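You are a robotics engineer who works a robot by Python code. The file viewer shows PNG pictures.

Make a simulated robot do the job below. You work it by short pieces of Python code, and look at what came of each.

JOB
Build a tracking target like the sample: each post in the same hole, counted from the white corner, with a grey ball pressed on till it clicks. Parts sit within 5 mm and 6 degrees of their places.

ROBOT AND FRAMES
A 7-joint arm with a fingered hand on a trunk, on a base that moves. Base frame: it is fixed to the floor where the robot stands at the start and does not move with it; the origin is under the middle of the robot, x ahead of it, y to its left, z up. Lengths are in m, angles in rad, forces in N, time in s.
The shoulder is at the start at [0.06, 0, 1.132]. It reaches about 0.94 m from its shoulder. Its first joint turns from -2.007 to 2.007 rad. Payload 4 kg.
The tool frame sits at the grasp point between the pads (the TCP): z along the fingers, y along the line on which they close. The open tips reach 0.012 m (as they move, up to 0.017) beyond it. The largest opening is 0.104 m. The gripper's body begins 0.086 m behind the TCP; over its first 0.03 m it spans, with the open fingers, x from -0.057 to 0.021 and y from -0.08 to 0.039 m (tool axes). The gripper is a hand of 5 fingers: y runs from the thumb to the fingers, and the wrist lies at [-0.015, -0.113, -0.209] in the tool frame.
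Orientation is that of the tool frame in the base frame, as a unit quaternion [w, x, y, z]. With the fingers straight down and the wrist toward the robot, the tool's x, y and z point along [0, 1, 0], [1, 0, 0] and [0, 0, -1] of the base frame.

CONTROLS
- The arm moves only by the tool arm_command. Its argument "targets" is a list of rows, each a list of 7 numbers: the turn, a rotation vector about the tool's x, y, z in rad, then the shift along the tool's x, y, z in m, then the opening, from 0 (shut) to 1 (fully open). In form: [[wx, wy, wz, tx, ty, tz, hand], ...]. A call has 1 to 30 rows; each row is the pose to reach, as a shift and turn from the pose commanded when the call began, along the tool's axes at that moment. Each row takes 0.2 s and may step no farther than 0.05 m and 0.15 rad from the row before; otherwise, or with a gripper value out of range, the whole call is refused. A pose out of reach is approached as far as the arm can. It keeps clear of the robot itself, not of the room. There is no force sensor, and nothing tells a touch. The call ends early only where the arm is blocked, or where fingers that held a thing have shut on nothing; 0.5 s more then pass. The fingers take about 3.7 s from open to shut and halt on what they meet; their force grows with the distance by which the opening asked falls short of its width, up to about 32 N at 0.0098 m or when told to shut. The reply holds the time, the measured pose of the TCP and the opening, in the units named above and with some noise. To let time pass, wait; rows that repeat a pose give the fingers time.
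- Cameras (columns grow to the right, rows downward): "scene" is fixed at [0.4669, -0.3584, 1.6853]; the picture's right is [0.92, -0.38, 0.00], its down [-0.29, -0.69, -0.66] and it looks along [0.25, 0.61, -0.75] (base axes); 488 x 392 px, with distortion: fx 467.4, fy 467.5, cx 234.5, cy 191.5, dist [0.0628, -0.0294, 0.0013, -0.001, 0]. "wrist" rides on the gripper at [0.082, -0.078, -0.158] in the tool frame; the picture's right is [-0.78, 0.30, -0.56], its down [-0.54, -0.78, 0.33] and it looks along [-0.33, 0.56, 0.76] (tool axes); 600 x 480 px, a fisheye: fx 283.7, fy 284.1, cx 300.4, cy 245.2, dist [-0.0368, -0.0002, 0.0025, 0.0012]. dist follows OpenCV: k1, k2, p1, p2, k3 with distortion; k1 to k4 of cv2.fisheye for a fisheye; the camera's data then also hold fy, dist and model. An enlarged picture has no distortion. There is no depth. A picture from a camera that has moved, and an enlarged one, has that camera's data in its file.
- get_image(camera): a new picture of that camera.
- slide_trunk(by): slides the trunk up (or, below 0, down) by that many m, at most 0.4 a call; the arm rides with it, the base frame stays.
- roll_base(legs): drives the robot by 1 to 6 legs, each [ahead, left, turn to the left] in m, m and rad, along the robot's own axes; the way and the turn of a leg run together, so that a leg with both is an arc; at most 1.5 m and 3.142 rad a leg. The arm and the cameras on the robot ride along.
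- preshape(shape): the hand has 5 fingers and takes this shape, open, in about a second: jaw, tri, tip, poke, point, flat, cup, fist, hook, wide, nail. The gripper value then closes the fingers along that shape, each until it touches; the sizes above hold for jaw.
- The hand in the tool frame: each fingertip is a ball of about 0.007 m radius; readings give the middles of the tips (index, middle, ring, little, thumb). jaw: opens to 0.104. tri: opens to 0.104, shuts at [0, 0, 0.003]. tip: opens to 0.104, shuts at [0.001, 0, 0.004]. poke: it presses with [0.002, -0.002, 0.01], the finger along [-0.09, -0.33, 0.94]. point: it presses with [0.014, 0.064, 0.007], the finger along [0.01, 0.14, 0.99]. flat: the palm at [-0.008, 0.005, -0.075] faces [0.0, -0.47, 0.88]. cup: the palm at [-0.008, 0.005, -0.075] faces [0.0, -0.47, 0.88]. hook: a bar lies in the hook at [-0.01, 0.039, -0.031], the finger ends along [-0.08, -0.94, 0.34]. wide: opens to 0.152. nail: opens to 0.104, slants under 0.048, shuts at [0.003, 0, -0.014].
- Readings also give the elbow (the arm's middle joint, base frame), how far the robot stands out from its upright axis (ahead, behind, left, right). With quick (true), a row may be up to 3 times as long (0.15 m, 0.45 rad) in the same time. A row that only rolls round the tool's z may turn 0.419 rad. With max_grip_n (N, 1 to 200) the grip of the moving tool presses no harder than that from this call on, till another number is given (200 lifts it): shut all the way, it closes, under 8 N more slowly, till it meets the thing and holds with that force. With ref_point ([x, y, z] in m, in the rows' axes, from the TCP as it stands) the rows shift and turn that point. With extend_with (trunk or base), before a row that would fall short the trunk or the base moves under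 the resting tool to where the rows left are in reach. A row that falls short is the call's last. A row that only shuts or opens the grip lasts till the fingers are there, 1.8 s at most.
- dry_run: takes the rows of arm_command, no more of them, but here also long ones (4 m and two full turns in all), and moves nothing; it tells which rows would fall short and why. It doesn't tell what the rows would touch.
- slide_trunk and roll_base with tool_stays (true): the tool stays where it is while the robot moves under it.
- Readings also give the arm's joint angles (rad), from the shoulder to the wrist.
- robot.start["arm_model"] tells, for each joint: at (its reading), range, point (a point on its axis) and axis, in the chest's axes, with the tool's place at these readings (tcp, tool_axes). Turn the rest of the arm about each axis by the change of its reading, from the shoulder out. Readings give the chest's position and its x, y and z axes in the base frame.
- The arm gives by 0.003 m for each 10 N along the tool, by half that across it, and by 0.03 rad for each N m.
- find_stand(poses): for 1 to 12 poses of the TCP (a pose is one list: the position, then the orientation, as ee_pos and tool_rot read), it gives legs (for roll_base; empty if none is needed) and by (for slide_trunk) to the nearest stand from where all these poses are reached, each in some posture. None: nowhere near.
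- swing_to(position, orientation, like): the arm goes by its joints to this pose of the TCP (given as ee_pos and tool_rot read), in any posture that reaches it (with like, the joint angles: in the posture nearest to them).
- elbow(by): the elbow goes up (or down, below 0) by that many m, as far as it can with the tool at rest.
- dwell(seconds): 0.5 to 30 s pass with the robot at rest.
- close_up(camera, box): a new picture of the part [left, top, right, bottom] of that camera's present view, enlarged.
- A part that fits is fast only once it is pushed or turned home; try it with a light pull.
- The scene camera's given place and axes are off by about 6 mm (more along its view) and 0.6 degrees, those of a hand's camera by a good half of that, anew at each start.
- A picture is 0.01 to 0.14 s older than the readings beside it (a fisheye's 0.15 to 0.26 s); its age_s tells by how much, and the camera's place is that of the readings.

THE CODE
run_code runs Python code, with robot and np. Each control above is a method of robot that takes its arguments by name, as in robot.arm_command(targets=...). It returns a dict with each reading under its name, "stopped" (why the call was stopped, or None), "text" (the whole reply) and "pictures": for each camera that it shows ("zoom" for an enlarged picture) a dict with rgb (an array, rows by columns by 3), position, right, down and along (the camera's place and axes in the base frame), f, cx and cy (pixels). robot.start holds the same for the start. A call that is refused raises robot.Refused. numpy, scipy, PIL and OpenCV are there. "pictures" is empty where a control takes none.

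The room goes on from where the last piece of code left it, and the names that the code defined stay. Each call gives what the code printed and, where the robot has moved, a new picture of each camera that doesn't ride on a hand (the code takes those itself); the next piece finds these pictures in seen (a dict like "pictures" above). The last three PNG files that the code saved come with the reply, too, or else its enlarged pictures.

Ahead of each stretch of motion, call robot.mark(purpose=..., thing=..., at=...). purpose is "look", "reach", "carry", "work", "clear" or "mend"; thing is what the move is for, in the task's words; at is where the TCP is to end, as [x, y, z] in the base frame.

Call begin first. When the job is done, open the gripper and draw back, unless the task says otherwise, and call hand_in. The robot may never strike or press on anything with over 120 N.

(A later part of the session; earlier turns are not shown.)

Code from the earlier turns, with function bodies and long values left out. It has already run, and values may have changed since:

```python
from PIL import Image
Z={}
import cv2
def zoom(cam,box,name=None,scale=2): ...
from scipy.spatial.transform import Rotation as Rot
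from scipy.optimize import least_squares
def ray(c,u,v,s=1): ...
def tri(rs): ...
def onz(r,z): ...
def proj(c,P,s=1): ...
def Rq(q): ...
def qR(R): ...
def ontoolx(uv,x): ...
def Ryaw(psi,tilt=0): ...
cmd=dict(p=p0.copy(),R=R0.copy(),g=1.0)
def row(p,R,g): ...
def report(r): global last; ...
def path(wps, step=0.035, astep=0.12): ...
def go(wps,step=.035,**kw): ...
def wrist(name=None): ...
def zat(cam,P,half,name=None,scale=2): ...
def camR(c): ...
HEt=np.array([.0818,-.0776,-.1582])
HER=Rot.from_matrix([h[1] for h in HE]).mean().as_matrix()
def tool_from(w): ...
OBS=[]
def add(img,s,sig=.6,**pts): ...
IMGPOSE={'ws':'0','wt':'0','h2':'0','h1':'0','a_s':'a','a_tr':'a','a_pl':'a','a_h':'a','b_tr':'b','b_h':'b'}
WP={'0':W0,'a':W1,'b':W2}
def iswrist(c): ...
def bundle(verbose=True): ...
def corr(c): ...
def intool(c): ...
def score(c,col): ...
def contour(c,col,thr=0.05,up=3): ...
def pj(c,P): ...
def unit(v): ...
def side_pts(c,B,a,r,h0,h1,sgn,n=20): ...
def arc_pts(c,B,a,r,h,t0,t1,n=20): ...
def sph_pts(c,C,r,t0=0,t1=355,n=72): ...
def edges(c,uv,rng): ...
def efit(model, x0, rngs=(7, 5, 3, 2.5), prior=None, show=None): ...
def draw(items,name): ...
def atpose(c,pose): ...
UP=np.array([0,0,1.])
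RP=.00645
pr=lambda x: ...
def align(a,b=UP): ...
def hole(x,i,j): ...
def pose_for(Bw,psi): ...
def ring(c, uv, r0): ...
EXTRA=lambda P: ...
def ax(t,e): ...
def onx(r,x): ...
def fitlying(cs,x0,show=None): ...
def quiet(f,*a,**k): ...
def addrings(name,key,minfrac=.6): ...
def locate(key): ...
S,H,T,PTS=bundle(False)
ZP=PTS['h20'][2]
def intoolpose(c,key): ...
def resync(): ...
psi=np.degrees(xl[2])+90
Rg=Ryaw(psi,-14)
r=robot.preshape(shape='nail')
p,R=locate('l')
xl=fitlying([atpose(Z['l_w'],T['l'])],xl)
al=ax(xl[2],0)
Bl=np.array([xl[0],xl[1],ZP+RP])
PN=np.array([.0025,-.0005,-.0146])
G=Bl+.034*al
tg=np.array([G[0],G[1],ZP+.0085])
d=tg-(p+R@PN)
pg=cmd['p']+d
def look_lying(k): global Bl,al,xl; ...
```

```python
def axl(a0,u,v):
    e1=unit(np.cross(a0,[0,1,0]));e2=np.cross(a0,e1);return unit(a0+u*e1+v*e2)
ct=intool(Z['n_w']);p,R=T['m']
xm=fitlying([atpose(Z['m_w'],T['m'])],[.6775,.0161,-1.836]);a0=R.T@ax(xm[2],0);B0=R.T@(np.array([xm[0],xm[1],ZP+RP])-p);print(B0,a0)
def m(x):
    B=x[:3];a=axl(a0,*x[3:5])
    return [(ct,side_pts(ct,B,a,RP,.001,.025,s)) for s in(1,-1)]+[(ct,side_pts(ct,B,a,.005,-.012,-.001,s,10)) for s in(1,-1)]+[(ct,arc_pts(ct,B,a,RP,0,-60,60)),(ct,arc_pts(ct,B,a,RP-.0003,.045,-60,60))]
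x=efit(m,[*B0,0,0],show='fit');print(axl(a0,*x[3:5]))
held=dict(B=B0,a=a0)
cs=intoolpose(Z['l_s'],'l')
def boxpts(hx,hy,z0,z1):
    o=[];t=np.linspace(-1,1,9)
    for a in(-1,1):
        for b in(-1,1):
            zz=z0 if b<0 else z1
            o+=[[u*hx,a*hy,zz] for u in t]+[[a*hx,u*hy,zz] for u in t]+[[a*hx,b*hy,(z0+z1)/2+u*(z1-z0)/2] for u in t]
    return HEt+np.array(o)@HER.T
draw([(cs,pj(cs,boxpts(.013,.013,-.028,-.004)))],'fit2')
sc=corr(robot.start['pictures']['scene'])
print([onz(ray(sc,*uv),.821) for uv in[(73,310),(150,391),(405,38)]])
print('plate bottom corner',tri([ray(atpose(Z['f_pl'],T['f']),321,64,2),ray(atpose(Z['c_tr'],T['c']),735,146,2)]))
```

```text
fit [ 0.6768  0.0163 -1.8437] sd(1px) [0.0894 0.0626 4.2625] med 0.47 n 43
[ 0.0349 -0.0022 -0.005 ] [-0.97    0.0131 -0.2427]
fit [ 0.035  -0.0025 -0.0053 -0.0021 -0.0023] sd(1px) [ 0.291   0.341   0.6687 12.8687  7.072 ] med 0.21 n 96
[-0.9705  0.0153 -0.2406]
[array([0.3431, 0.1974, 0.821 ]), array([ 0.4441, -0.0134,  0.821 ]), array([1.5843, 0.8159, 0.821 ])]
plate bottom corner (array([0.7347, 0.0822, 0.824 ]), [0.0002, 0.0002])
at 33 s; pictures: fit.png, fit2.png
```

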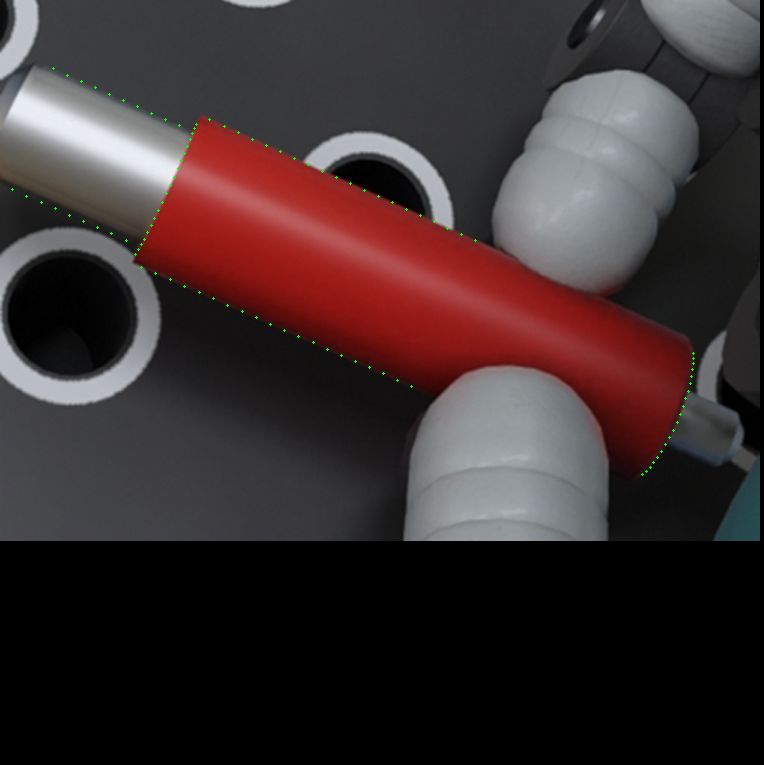

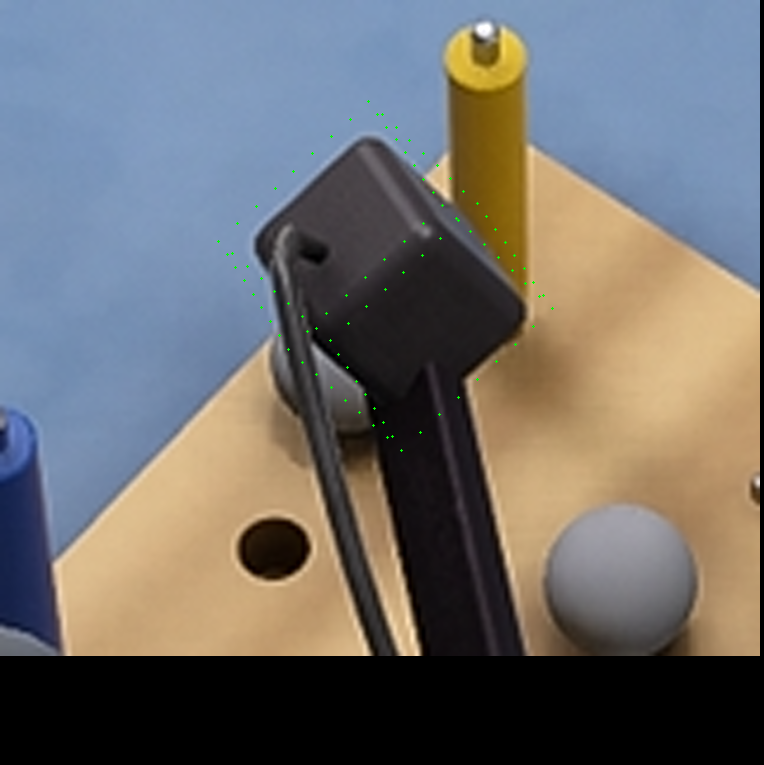

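```python
PNn=held['B']+.0325*held['a']
def capsule(a,b,r,n=8): return [(np.array(a)+(np.array(b)-np.array(a))*t,r) for t in np.linspace(0,1,n)]
BODY=capsule(HEt-.015*HER[:,2],HEt-.015*HER[:,2],.019,1)+capsule(HEt,[0,-.085,-.17],.012)+capsule([-.015,-.055,-.135],[-.015,-.113,-.209],.048)
for xx in(.010,-.016,-.042): BODY+=capsule([xx,.025,-.083],[xx*.8,-.04,-.115],.016)
NAIL=capsule([.003,-.025,-.09],[.003,-.04,-.055],.018)+capsule([.003,-.04,-.055],[.003,-.036,-.022],.012)+capsule([.01,.03,-.075],[.006,.043,-.035],.011)
def clearance(p,R,parts,obst):
    C=np.array([p+R@c for c,r in parts]);rr=np.array([r for c,r in parts]);o={}
    for n,(P,z0,z1,r) in obst.items():
        q=np.c_[np.tile(P[:2],(len(C),1)),np.clip(C[:,2],z0,z1)];o[n]=int((np.linalg.norm(C-q,axis=1)-rr-r).min()*1e3)
    o['table']=int((C[:,2]-rr-.822).min()*1e3);return o
PC=onz(ray(corr(Z['t3']),303,452,2),PTS['B'][2]);print(PC)
OB=dict(blue=(PTS['bluepin'],.84,.95,.007),yel=(PTS['yelpin'],.84,.92,.007),C=(PC,.85,.857,.013),B=(PTS['B'],.85,.857,.013))
BIAS=np.array([-.0004,.001,-.0007])
hr=PTS['h20'];P0=cmd['p']+cmd['R']@PNn;P1=hr+[0,0,.0325+.015+.010]-BIAS
wps=[];N=20
for i in range(1,N+1):
    s=i/N;u=.5*s+.5*(3*s*s-2*s**3)
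    R=Ryaw(-16.3+(95+16.3)*u,-14+88*u);P=P0+(P1-P0)*u;P[2]=P0[2]+(P1[2]-P0[2])*np.sin(u*np.pi/2)+.004*np.sin(np.pi*u)
    wps.append((P-R@PNn,R,0,-1))
    if i%2==0: print(i,clearance(P-R@PNn,R,BODY+NAIL,OB),round((P-R@held['a']*.0475)[2]-ZP,4))
rows,_,_,_=path(wps)
print(max((Rot.from_rotvec(a[:3]).inv()*Rot.from_rotvec(b[:3])).magnitude() for a,b in zip(rows,rows[1:])))
print(robot.dry_run(targets=rows+[row(wps[-1][0]-[0,0,.025],wps[-1][1],0)])['text'])
```

```text
[0.5795 0.0741 0.8564]
2 {'blue': 86, 'yel': 154, 'C': 78, 'B': 103, 'table': 45} 0.0195
4 {'blue': 74, 'yel': 148, 'C': 81, 'B': 106, 'table': 51} 0.0195
6 {'blue': 60, 'yel': 146, 'C': 85, 'B': 104, 'table': 58} 0.0193
8 {'blue': 51, 'yel': 126, 'C': 89, 'B': 90, 'table': 65} 0.0188
10 {'blue': 57, 'yel': 110, 'C': 90, 'B': 77, 'table': 70} 0.0178
12 {'blue': 77, 'yel': 102, 'C': 86, 'B': 66, 'table': 74} 0.0165
14 {'blue': 68, 'yel': 101, 'C': 70, 'B': 58, 'table': 75} 0.0148
16 {'blue': 63, 'yel': 99, 'C': 57, 'B': 53, 'table': 68} 0.0131
18 {'blue': 63, 'yel': 99, 'C': 48, 'B': 51, 'table': 44} 0.0117
20 {'blue': 67, 'yel': 100, 'C': 43, 'B': 50, 'table': 26} 0.0107
0.15442790681960242
every row is in reach
fingertips at the last pose, as now bent (base frame): [[0.671, 0.029, 0.88], [0.634, 0.014, 0.903], [0.632, 0.012, 0.921], [0.631, 0.011, 0.934], [0.672, 0.007, 0.88]]
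at 33 s; pictures: scene
```

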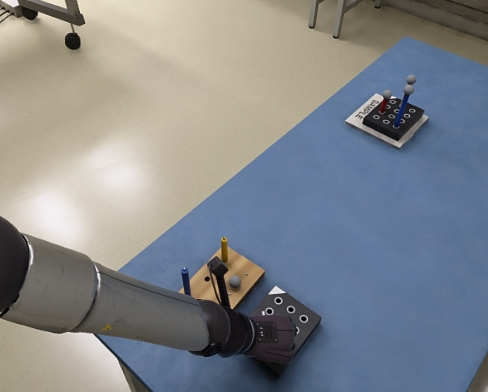

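```python
wps=[];N=22
P1=P1+[0,0,.002]
for i in range(1,N+1):
    s=i/N;u=.5*s+.5*(3*s*s-2*s**3)
    R=Ryaw(-16.3+(98+16.3)*u,-14+88*u);P=P0+(P1-P0)*u;P[2]=P0[2]+(P1[2]-P0[2])*np.sin(u*np.pi/2)+.004*np.sin(np.pi*u)
    wps.append((P-R@PNn,R,0,-1))
robot.mark(purpose='mend',thing='red post',at=list(map(float,wps[-1][0]-[0,0,.025])))
go(wps)
k='o';WP[k]=wrist('w')
Z[k+'_w']=zat('wrist',cmd['p']+cmd['R']@np.array([.028,0,-.01]),68,k+'_w')
Z[k+'_s']=zoom('scene',[222,285,302,349],k+'_s')
```

```text
t 37.8 stopped None pos [0.6838, 0.0216, 0.9063] err mm [-1.6789 -0.9101  0.4004] roterr deg [-0.2331 -0.2154  0.138 ] w 0.0077
 tips [[0.0033, 0.0098, -0.014], [-0.0089, -0.0029, -0.0569], [-0.0249, -0.0055, -0.0641], [-0.0377, -0.0057, -0.0703], [0.0016, -0.0134, -0.0155]] q [0.047, 1.11, -0.281, 1.614, -1.042, -1.332, -0.895]
at 38 s; pictures: scene, w.png, o_w.png, o_s.png
```

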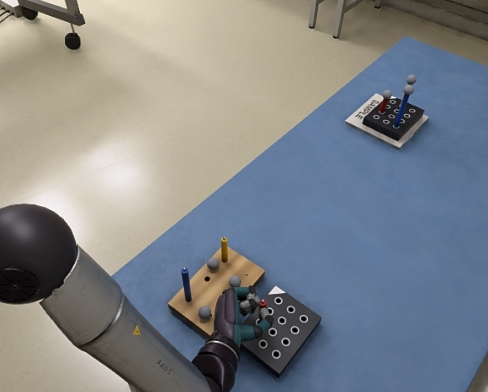

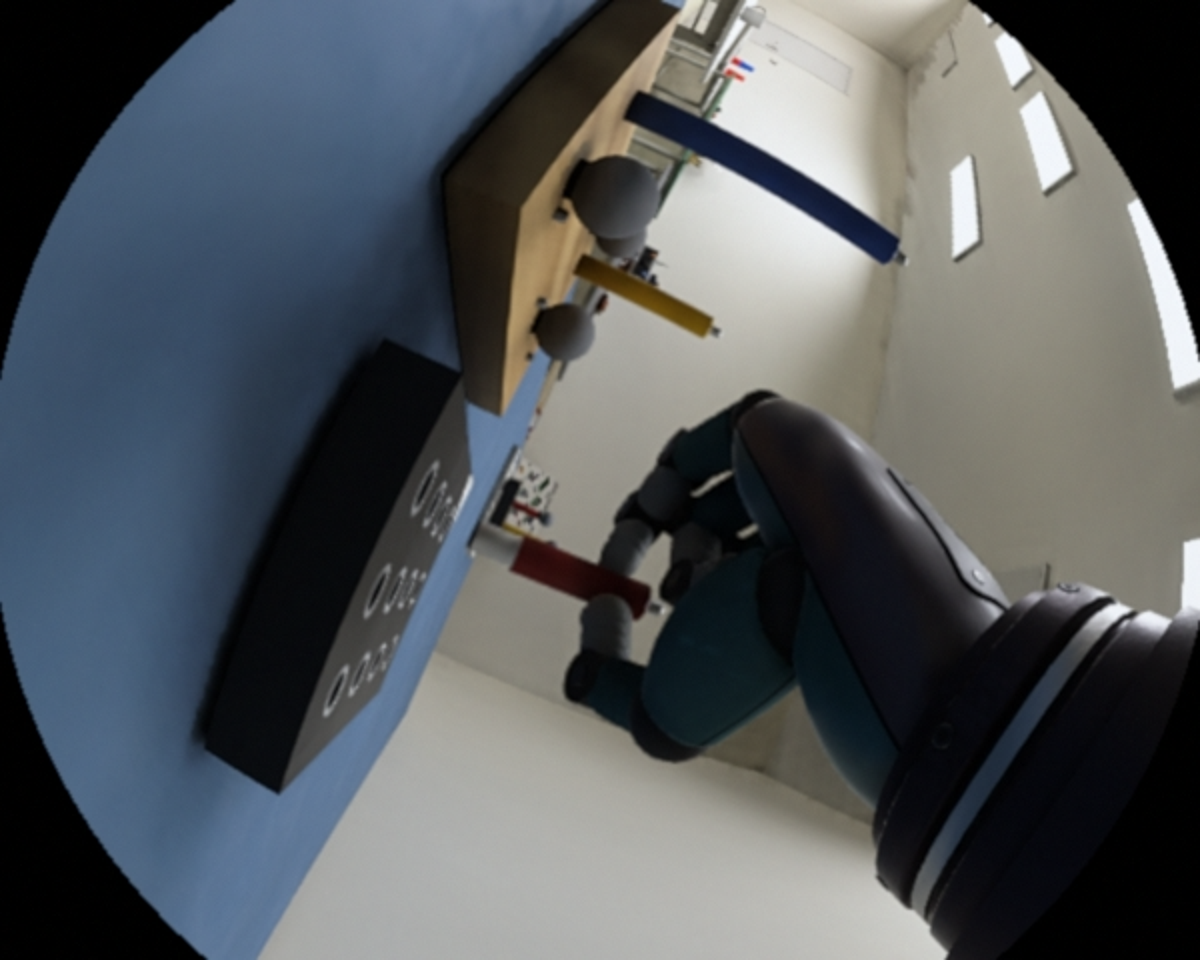

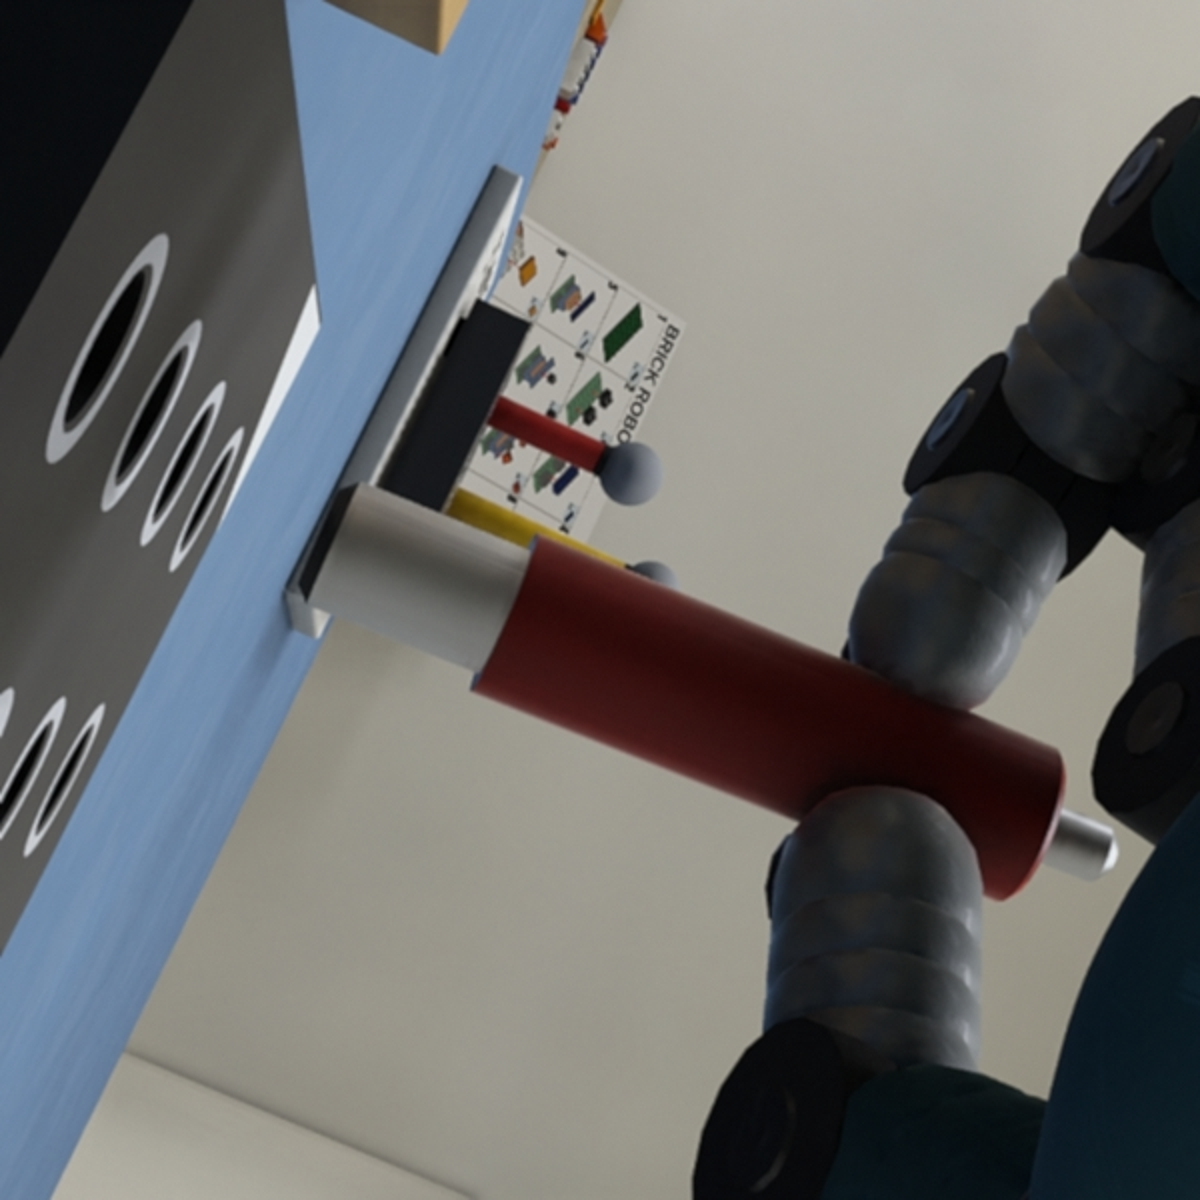

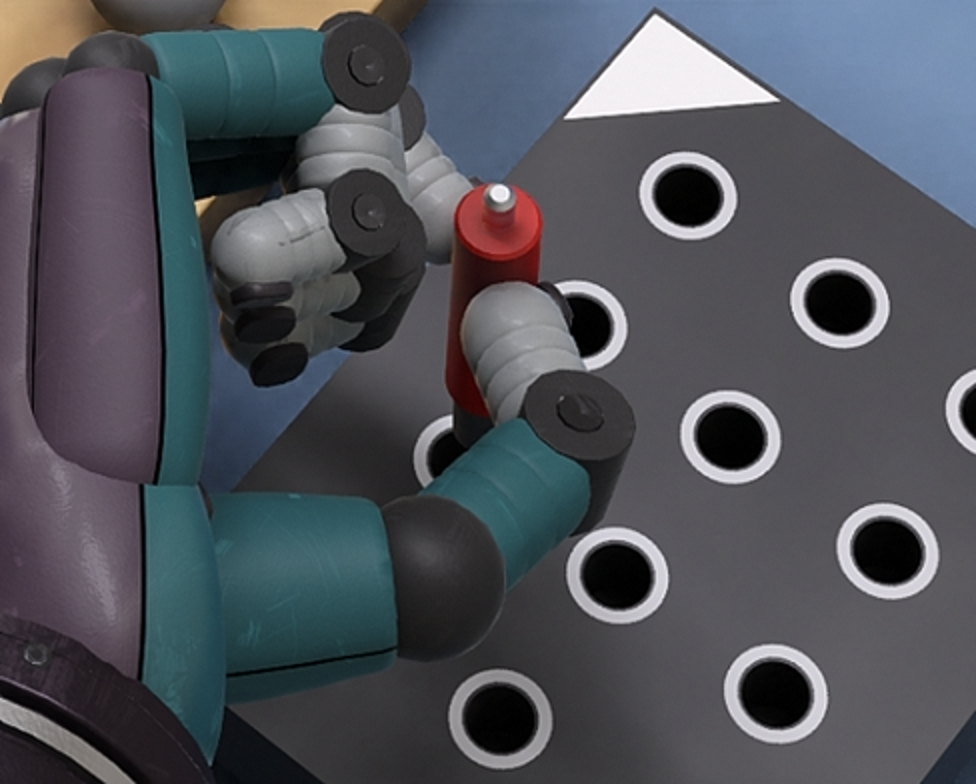

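```python
Z['o_pl']=zat('wrist',[.675,-.012,.85],85,'o_pl')
Z['o_b']=zoom('wrist',[255,70,365,190],'o_b')
IMGPOSE.update(o_w='o',o_pl='o',o_b='o',o_s='o')
p,R=tool_from(WP['o'])
def pose(x): return p+x[:3],Rot.from_rotvec(x[3:]).as_matrix()@R
add('o_w',2,.4,h30=(108.5,348.5),h20=(152,415),h10=(184,463),h00=(208,499),srb=(631,473))
locate('o')
c=atpose(Z['o_pl'],T['o'])
def ringc(c,k):
    uu=[arc_pts(c,PTS[k],UP,r,0,0,355,72) for r in(.0079,)];x=np.zeros(2)
    for rng in(2.5,2,1.5):
        E=[edges(c,u+x,rng) for u in uu]
        x=least_squares(lambda x:np.concatenate([((u+x-e)*n).sum(1)[ok] for u,(e,n,ok) in zip(uu,E)]),x,loss='soft_l1').x
    return pj(c,PTS[k])[0]+x,x
draw([(c,arc_pts(c,PTS[f'h{i}{j}'],UP,.0079,0,0,350,36)) for i in range(4) for j in range(3)],'fit')
for k in('h30','h20','h31','h21','h32','h22'): print(k,ringc(c,k))
```

```text
locate o vs reading [0.3133 1.0807 1.7251] [ 0.0749  0.0364 -0.1562] rms 0.85 vs cmd [1.3834 0.4999 1.5682]
h30 (array([396.8841, 112.0787]), array([-0.2907, -0.4987]))
h20 (array([411.159 , 133.4277]), array([ 0.1188, -0.0353]))
h31 (array([321.9065, 254.3366]), array([-0.2934, -0.9135]))
h21 (array([349.7381, 251.9104]), array([ 0.0451, -0.5594]))
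h32 (array([238.9029, 411.9515]), array([-0.2403, -1.4398]))
h22 (array([283.0119, 380.6932]), array([ 0.0427, -0.8467]))
at 38 s; pictures: o_pl.png, o_b.png, fit.png
```

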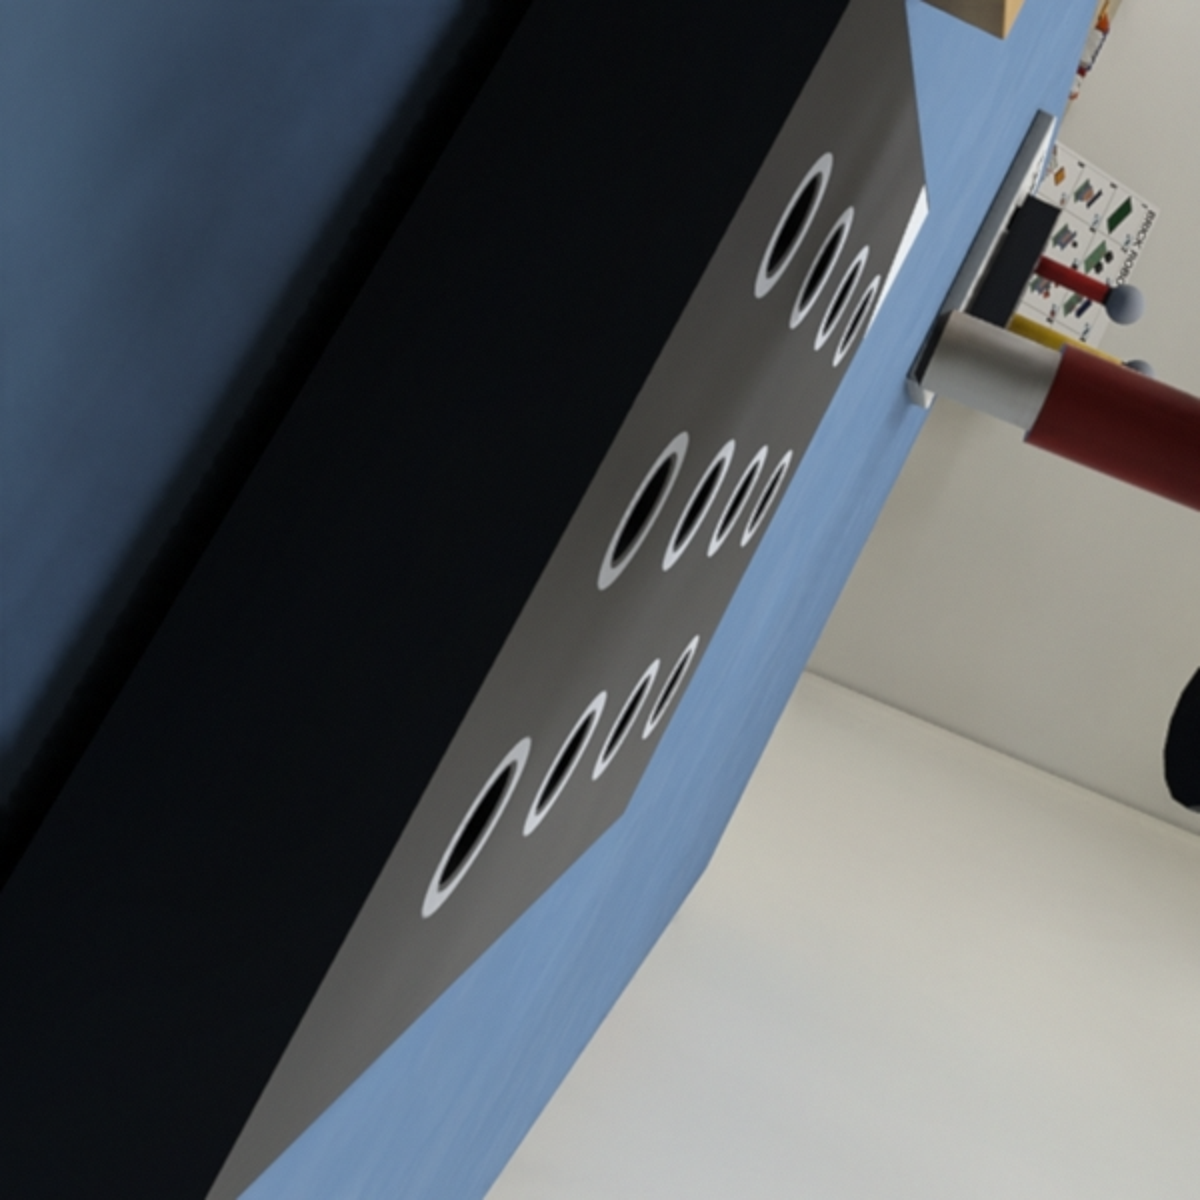

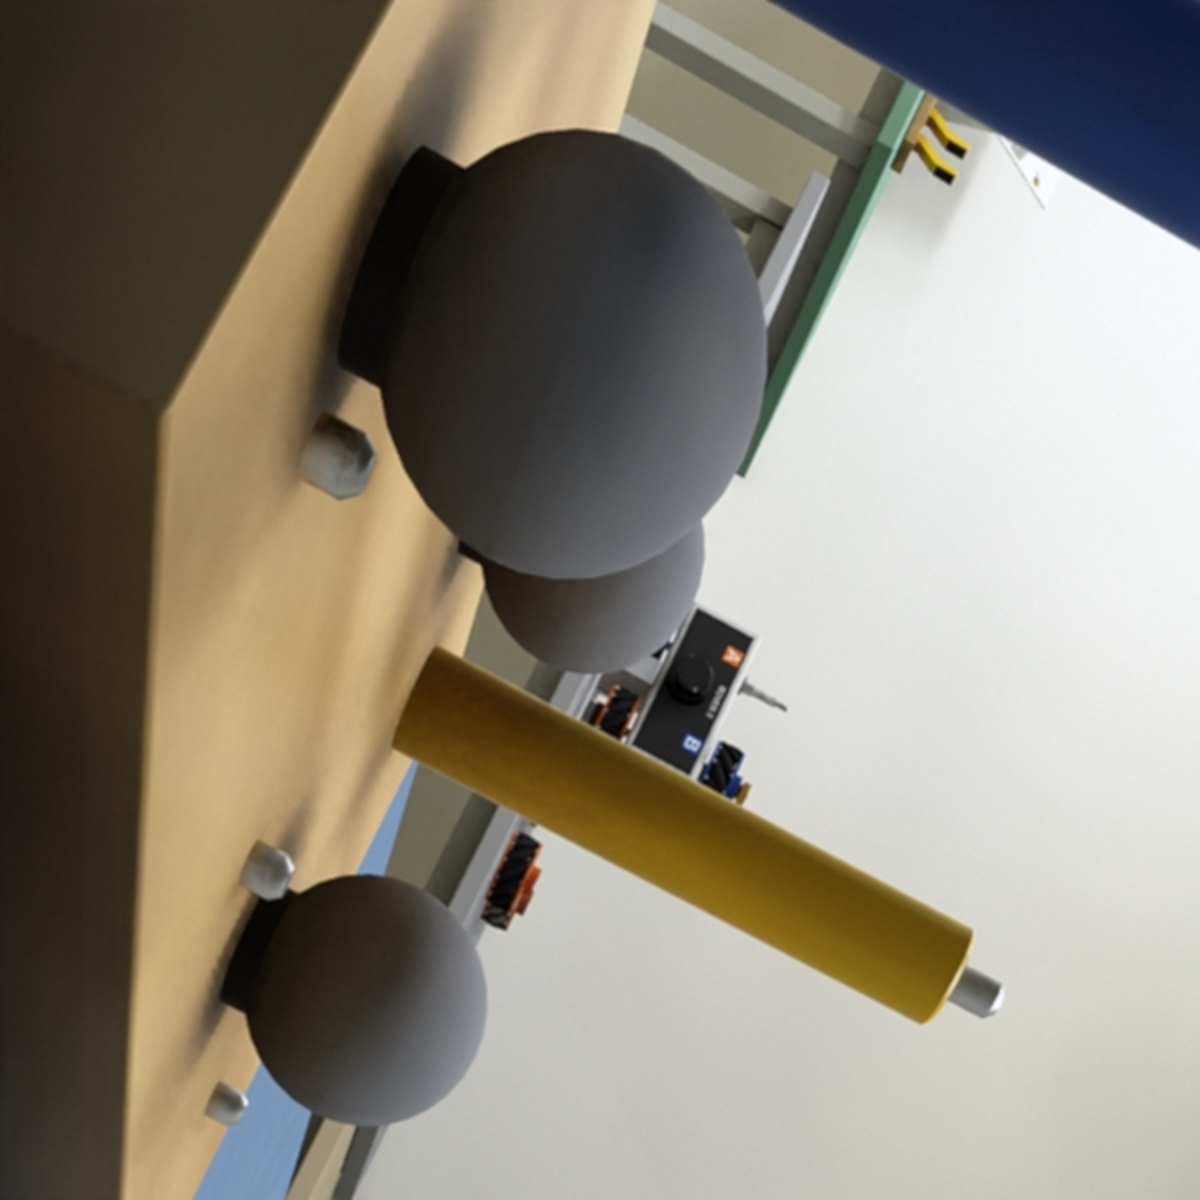

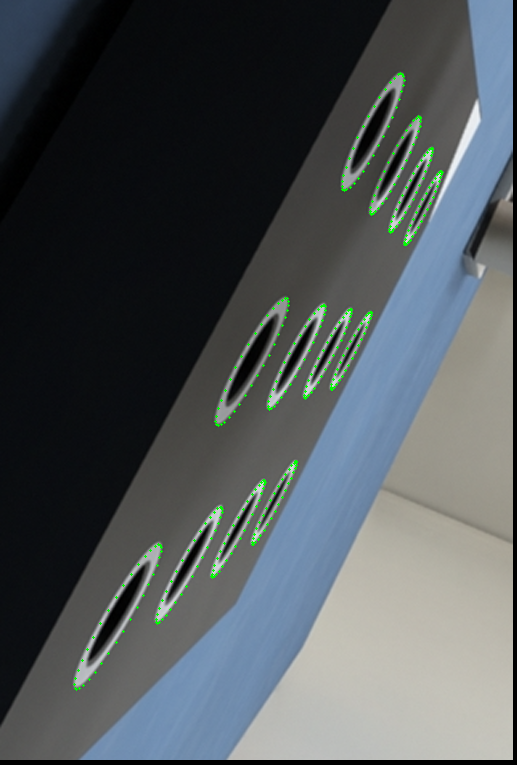

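```python
for k in('h30','h20','h31','h21','h32','h22'): add('o_pl',1,.4,**{k:ringc(c,k)[0]})
add('o_b',2,.8,yelpin=(999,1002),pin1=(243,1108),pin2=(288,878),c2=(162,413))
def platecheck(name):
    n=len(OBS);addrings(name,IMGPOSE.get(name),.8);del OBS[n:]
S,H,T,PTS=bundle(False);ZP=PTS['h20'][2];print(H[0],PTS['h20'],PTS['h00']-PTS['h30'],np.linalg.norm(PTS['h00']-PTS['h30'])/3);locate('o')
platecheck('o_s')
def fit_red(k,x0=None,show='fit',peg=True):
    cw=atpose(Z[k+'_w'],T[k]);cs=corr(Z[k+'_s']);p,R=T[k]
    if x0 is None: a=R@held['a'];x0=[*(p+R@held['B']),a[0]/a[2],a[1]/a[2],RP,.005]
    def m(x):
        B=x[:3];a=unit([x[3],x[4],1]);r=x[5]
        o=[(cw,side_pts(cw,B,a,r,.001,.024,s)) for s in(1,-1)]+[(cw,arc_pts(cw,B,a,r,0,-60,60)),(cw,arc_pts(cw,B,a,r-.0003,.045,-60,60))]
        if peg: o+=[(cw,side_pts(cw,B,a,x[6],-.012,-.001,s,10)) for s in(1,-1)]
        return o+[(cs,side_pts(cs,B,a,r,.002,.042,-1,30)),(cs,side_pts(cs,B,a,r,.032,.043,1,10)),(cs,arc_pts(cs,B,a,r-.0002,.0447,95,150,10)),(cs,arc_pts(cs,B,a,r-.0002,.0447,210,265,10))]
    x=efit(m,x0,show=show,prior=lambda x:[(x[6]-.005)/.001]);a=unit([x[3],x[4],1])
    print('lean deg',np.degrees(x[3:5]),'peg tip - hole mm',(x[:3]-.014*a-PTS['h20'])*1e3,'in tool',R.T@(x[:3]-p),R.T@a)
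    return x[:3],a
B,a=fit_red('o')
```

```text
[ 0.0823 -0.0777 -0.1592] [0.6728 0.019  0.8452] [0.0792 0.0431 0.    ] 0.03006883254677802
locate o vs reading [-0.2475 -0.4055  0.6169] [-0.009   0.0356 -0.0306] rms 0.42 vs cmd [ 0.8225 -0.9864  0.46  ]
o_s [('h00', array([ 0.3, -0. ])), ('h01', array([0.2, 0.1])), ('h11', array([0.2, 0.2])), ('h12', array([0.2, 0.4])), ('h21', array([-0.1,  0.3])), ('h22', array([0.2, 0.3])), ('h31', array([0.2, 0.2]))]
fit [0.6744 0.0171 0.875  0.0208 0.0617 0.0064 0.0073] sd(1px) [0.1864 0.1389 0.0468 5.2881 4.4433 0.0285 0.1421] med 0.19 n 148
lean deg [1.1945 3.5352] peg tip - hole mm [ 1.3432 -2.8603 15.8421] in tool [ 0.0336 -0.0027 -0.0034] [-0.9687  0.0545 -0.2422]
at 38 s; pictures: fit.png
```

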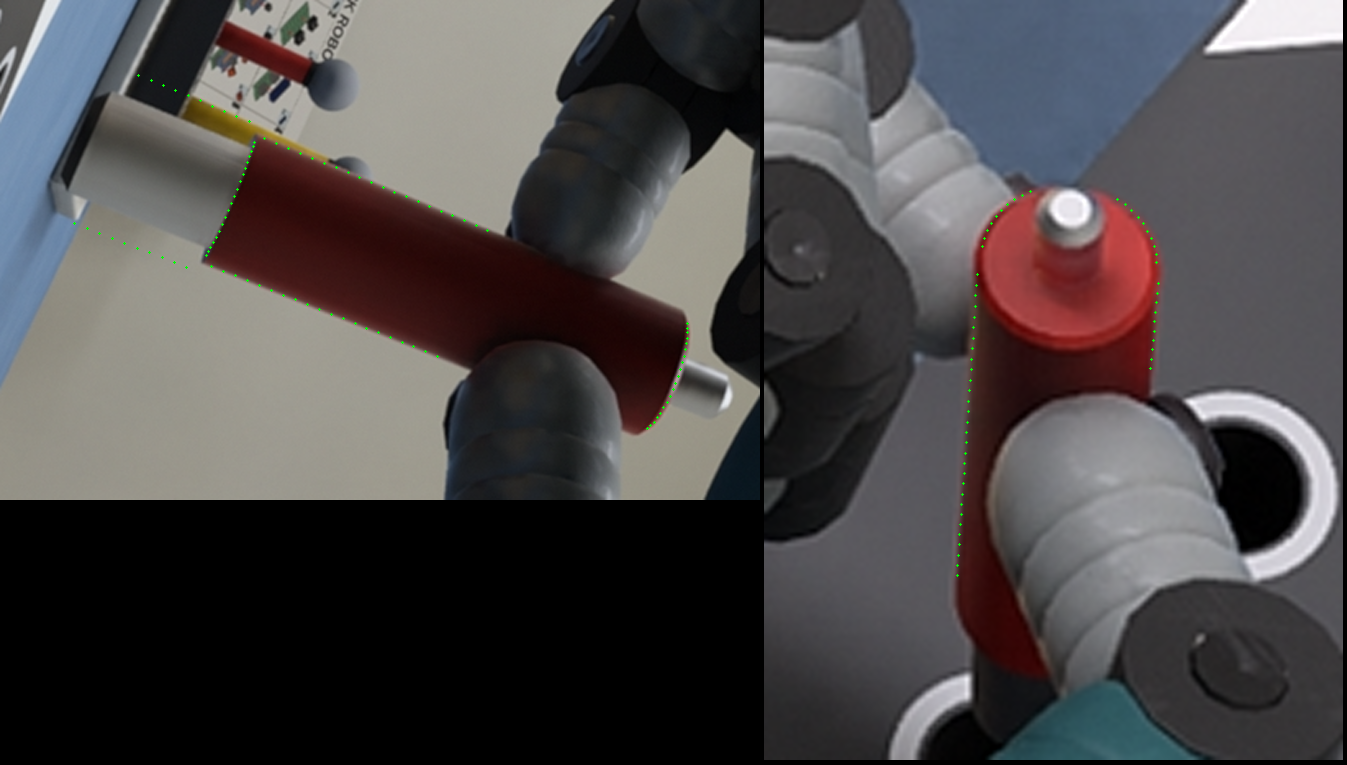

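```python
def servo(k,P,a,Pt,at):
    # move so that point P with axis a (as measured at pose k) goes to Pt with axis at
    Ra=align(a,unit(at)) if np.linalg.norm(np.cross(a,unit(at)))>1e-6 else np.eye(3)
    p,R=T[k];pn=Pt+Ra@(p-P)
    return cmd['p']+(pn-p),Ra@cmd['R']
hr=PTS['h20'];AT=unit([.035,.025,1])
pn,Rn=servo('o',B-.014*a,a,hr+[0,0,.004],AT)
robot.mark(purpose='carry',thing='red post',at=list(map(float,pn-[0,0,.014])))
go([(pn,Rn,0,-3)])
def look_low(k):
    WP[k]=wrist()
    Z[k+'_w']=zat('wrist',cmd['p']+cmd['R']@np.array([.028,0,-.01]),68,k+'_w')
    Z[k+'_s']=zoom('scene',[222,285,302,349],k+'_s')
    IMGPOSE[k+'_w']=k;IMGPOSE[k+'_s']=k
look_low('p')
```

```text
t 38.8 stopped None pos [0.6852, 0.0242, 0.894] err mm [ 0.4168  0.5103 -0.0453] roterr deg [ 0.0008 -0.1899 -0.2646] w 0.0077
 tips [[0.0033, 0.0098, -0.014], [-0.0089, -0.0029, -0.0569], [-0.0249, -0.0055, -0.0641], [-0.0377, -0.0057, -0.0703], [0.0016, -0.0134, -0.0155]] q [0.061, 1.147, -0.262, 1.595, -1.03, -1.347, -0.881]
at 39 s; pictures: scene, p_w.png, p_s.png
```

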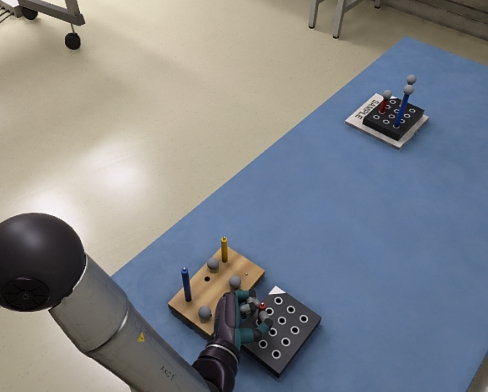

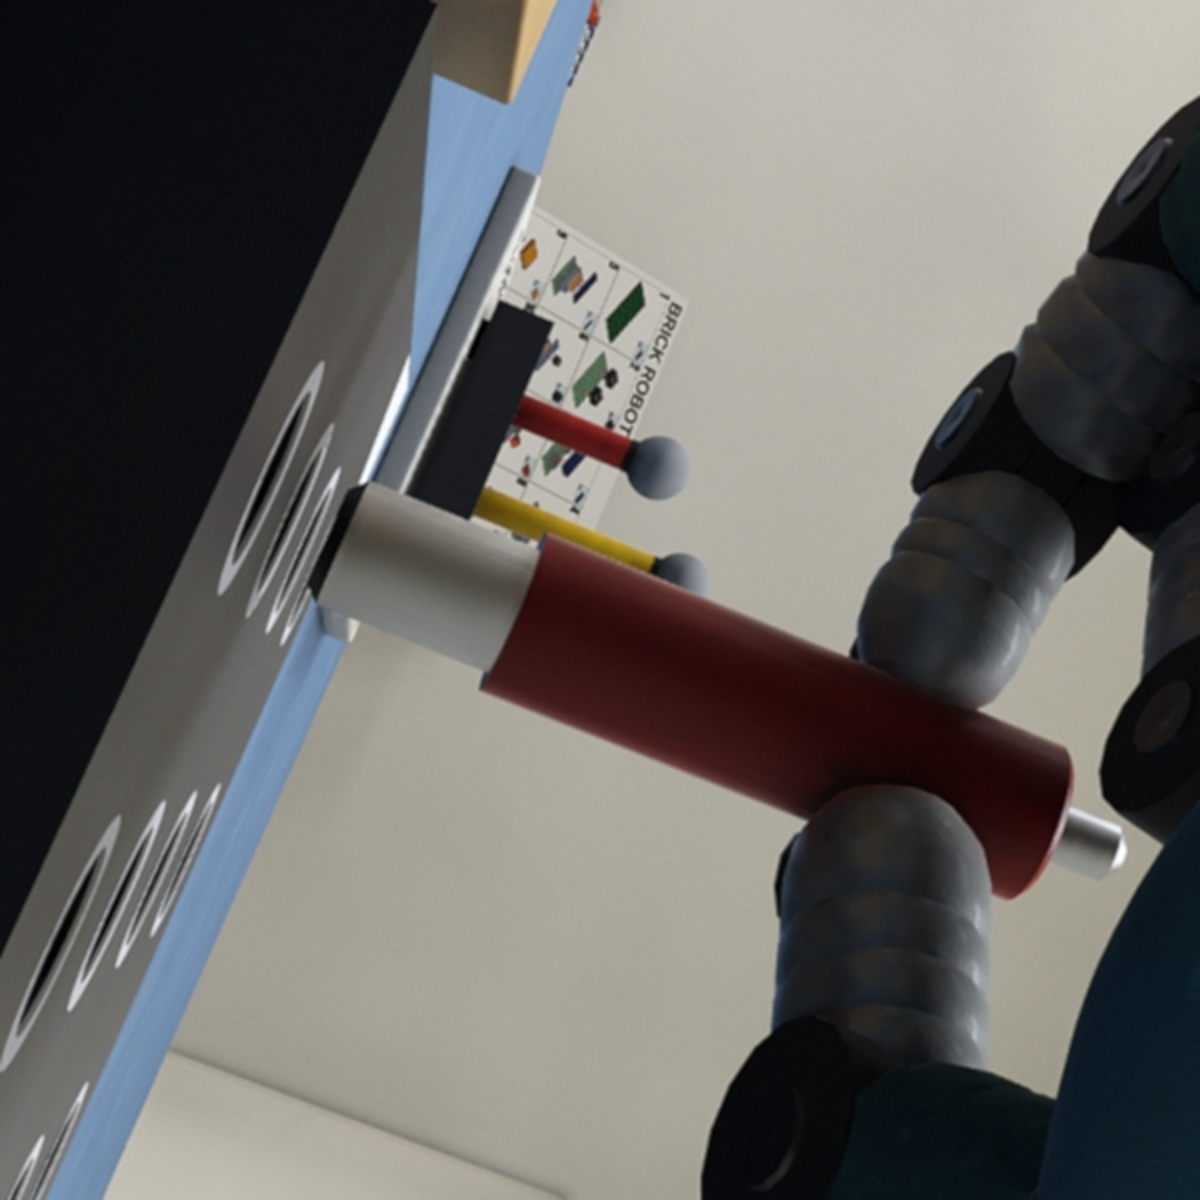

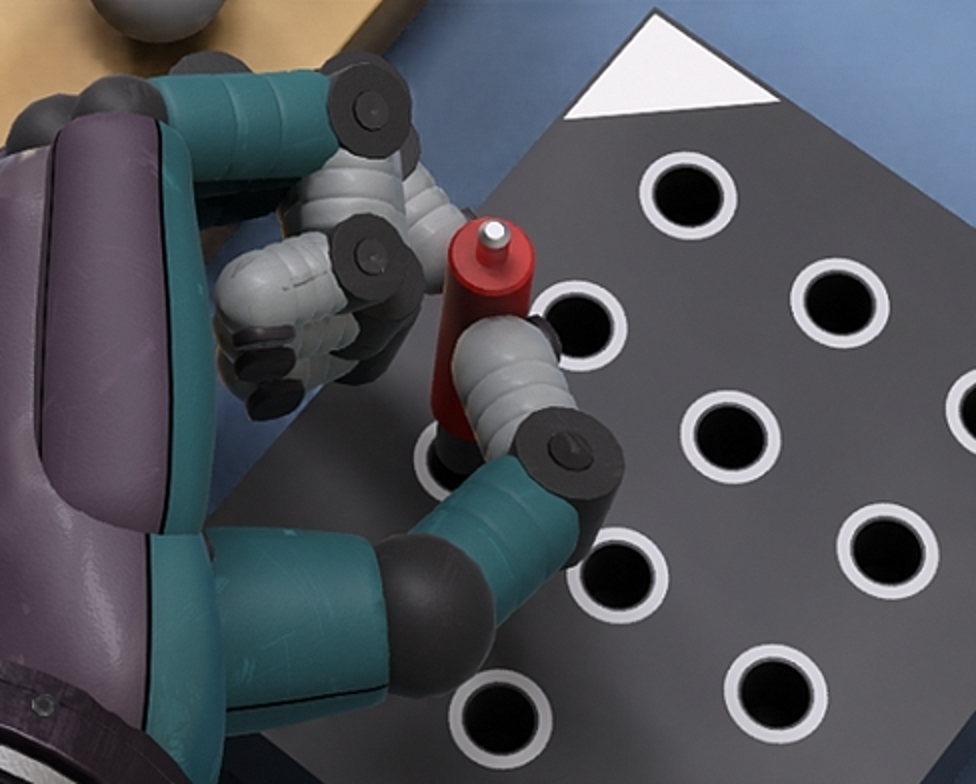

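```python
add('p_w',2,.4,h30=((322+220)/2,(362+595)/2),h20=((331+248)/2,(423+617)/2),h10=((339+267)/2,(467+632)/2),h21=((164+70)/2,(801+1012)/2),h11=((195+117)/2,(791+969)/2),srb=(659,468))
locate('p');B,a=fit_red('p',peg=False)
```

```text
locate p vs reading [1.8431 1.0638 0.0508] [-0.1529  0.0877 -0.021 ] rms 0.71 vs cmd [ 1.8198 -0.5754  0.2844]
fit [0.6732 0.0192 0.8629 0.0504 0.0353 0.0063 0.005 ] sd(1px) [0.2294 0.1646 0.0487 5.8853 4.821  0.0327 1.    ] med 0.19 n 141
lean deg [2.8885 2.0218] peg tip - hole mm [-0.2719 -0.3089  3.7218] in tool [ 0.034  -0.0032 -0.0044] [-0.9714  0.0629 -0.2291]
at 39 s; pictures: fit.png
```

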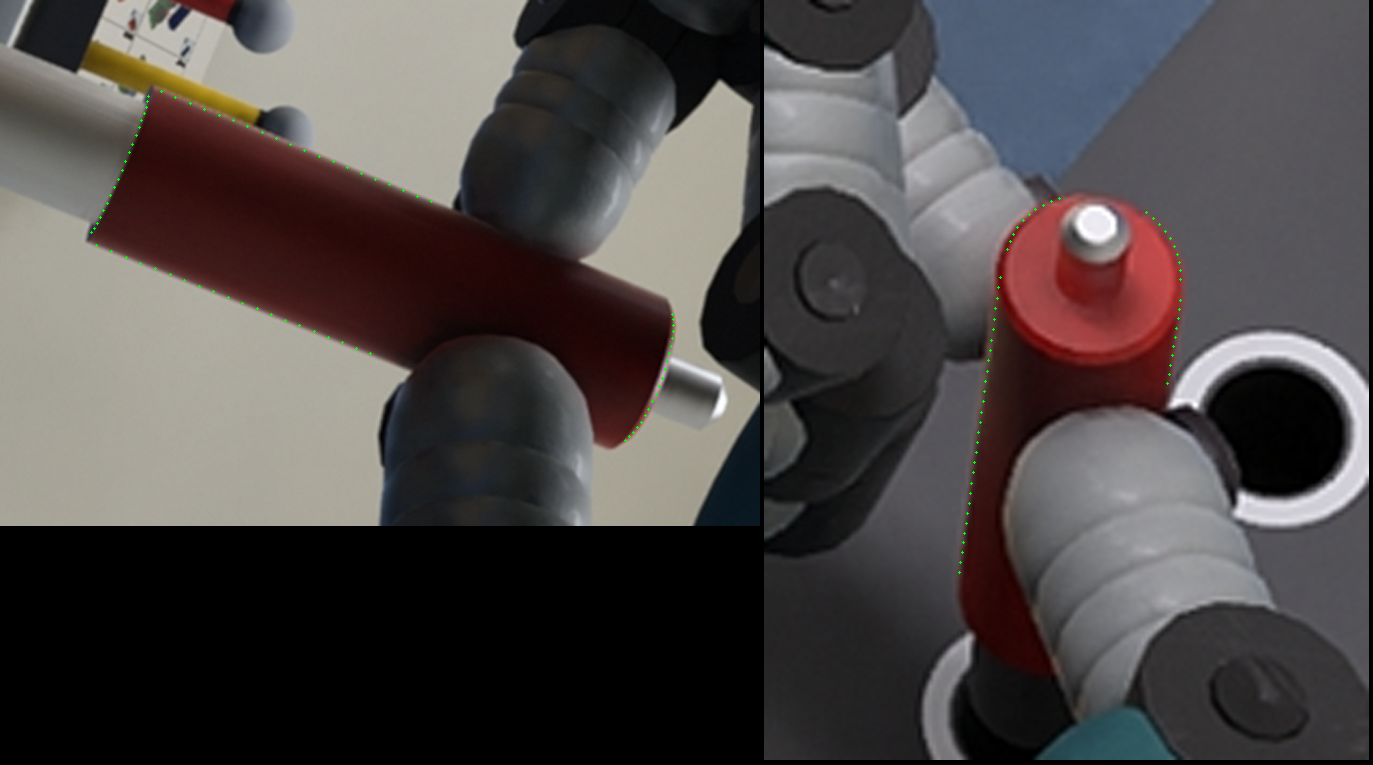

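```python
print(atpose(Z['p_w'],T['p'])['position'])
p1=cmd['p']+[.0002,.0002,-.004];p2=cmd['p']+[0,0,-.0125]
robot.mark(purpose='work',thing='red post',at=list(map(float,p2)))
go([(p1,None,0,.002),(p2,None,0,.003)])
look_low('q')
```

```text
[ 0.5223 -0.0759  0.8576]
t 40.5 stopped None pos [0.6868, 0.0222, 0.8842] err mm [ 2.0168 -1.4897  2.6547] roterr deg [ 0.1957 -0.3399 -0.1295] w 0.0073
 tips [[0.0029, 0.0099, -0.0129], [-0.0089, -0.0029, -0.0569], [-0.0249, -0.0055, -0.0641], [-0.0377, -0.0057, -0.0703], [0.0015, -0.0128, -0.0161]] q [0.066, 1.178, -0.257, 1.573, -1.023, -1.351, -0.894]
at 41 s; pictures: scene, q_w.png, q_s.png
```

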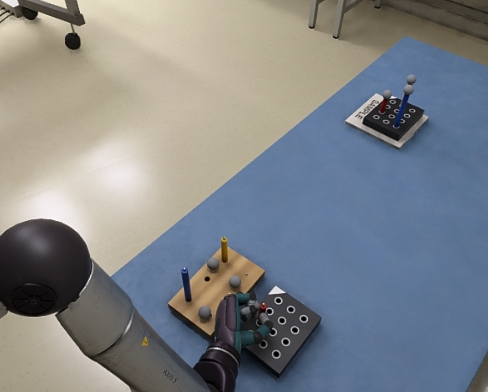

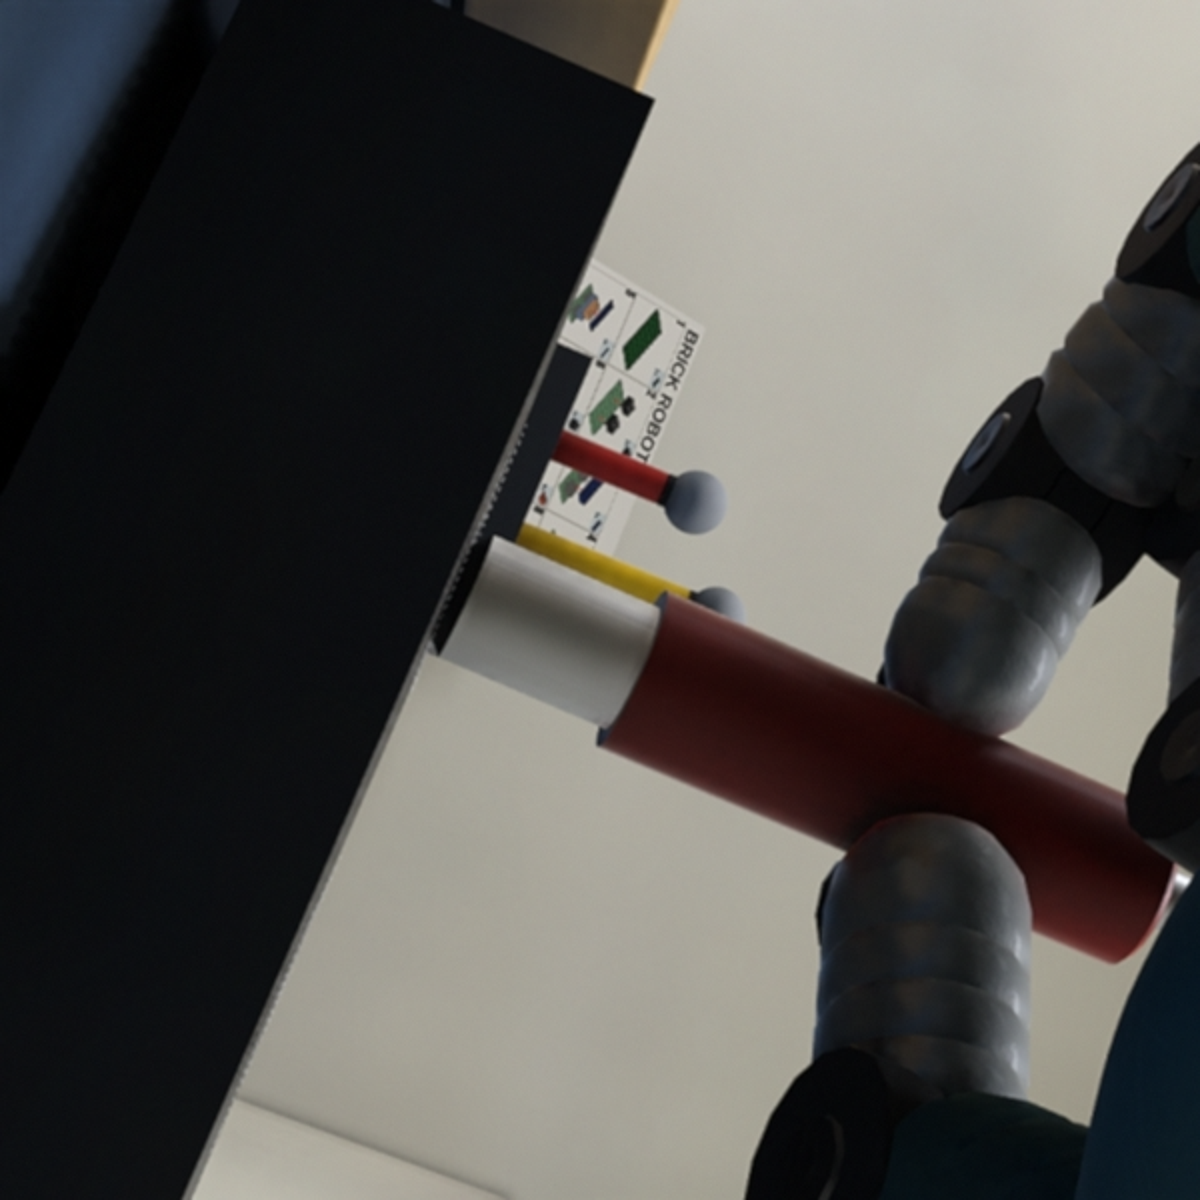

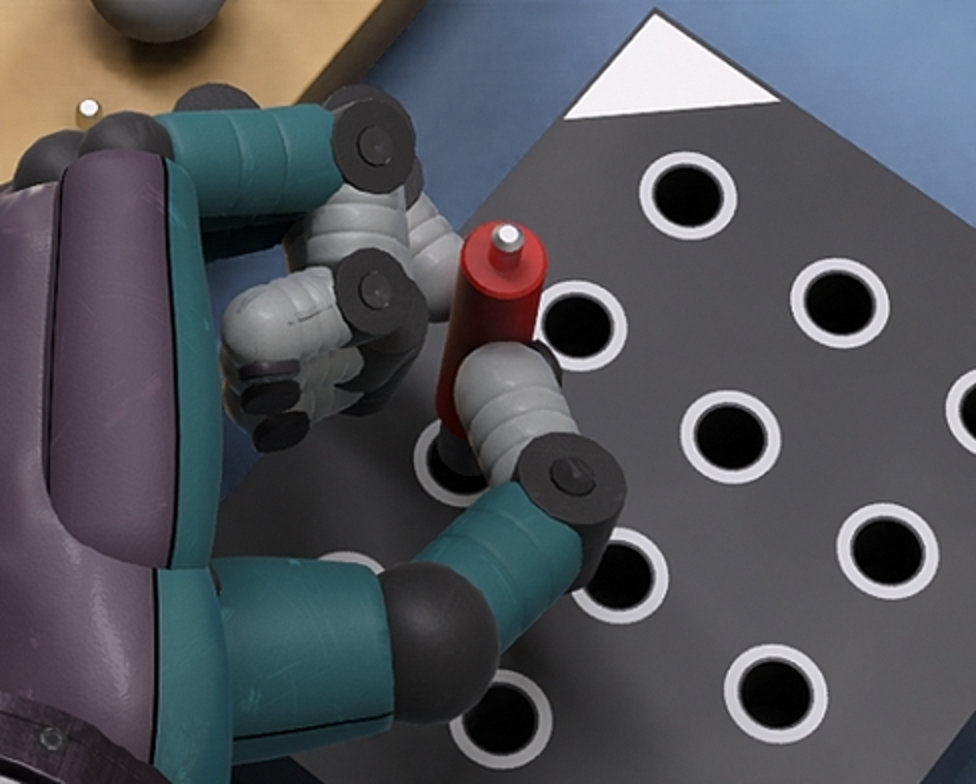

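```python
Z['q_c']=zoom('wrist',[100,330,220,450],'q_c')
Z['q_b']=zoom('wrist',[300,110,470,230],'q_b')
im=Z['q_s']['rgb'][90:280,180:300]
Image.fromarray(np.hstack([cv2.resize((255*(Z[k]['rgb'][90:280,180:300]/255.)**.6).astype(np.uint8),None,fx=6,fy=6,interpolation=cv2.INTER_CUBIC) for k in('p_s','q_s')])).save('big.png')
```

```text
at 41 s; pictures: q_c.png, q_b.png, big.png
```

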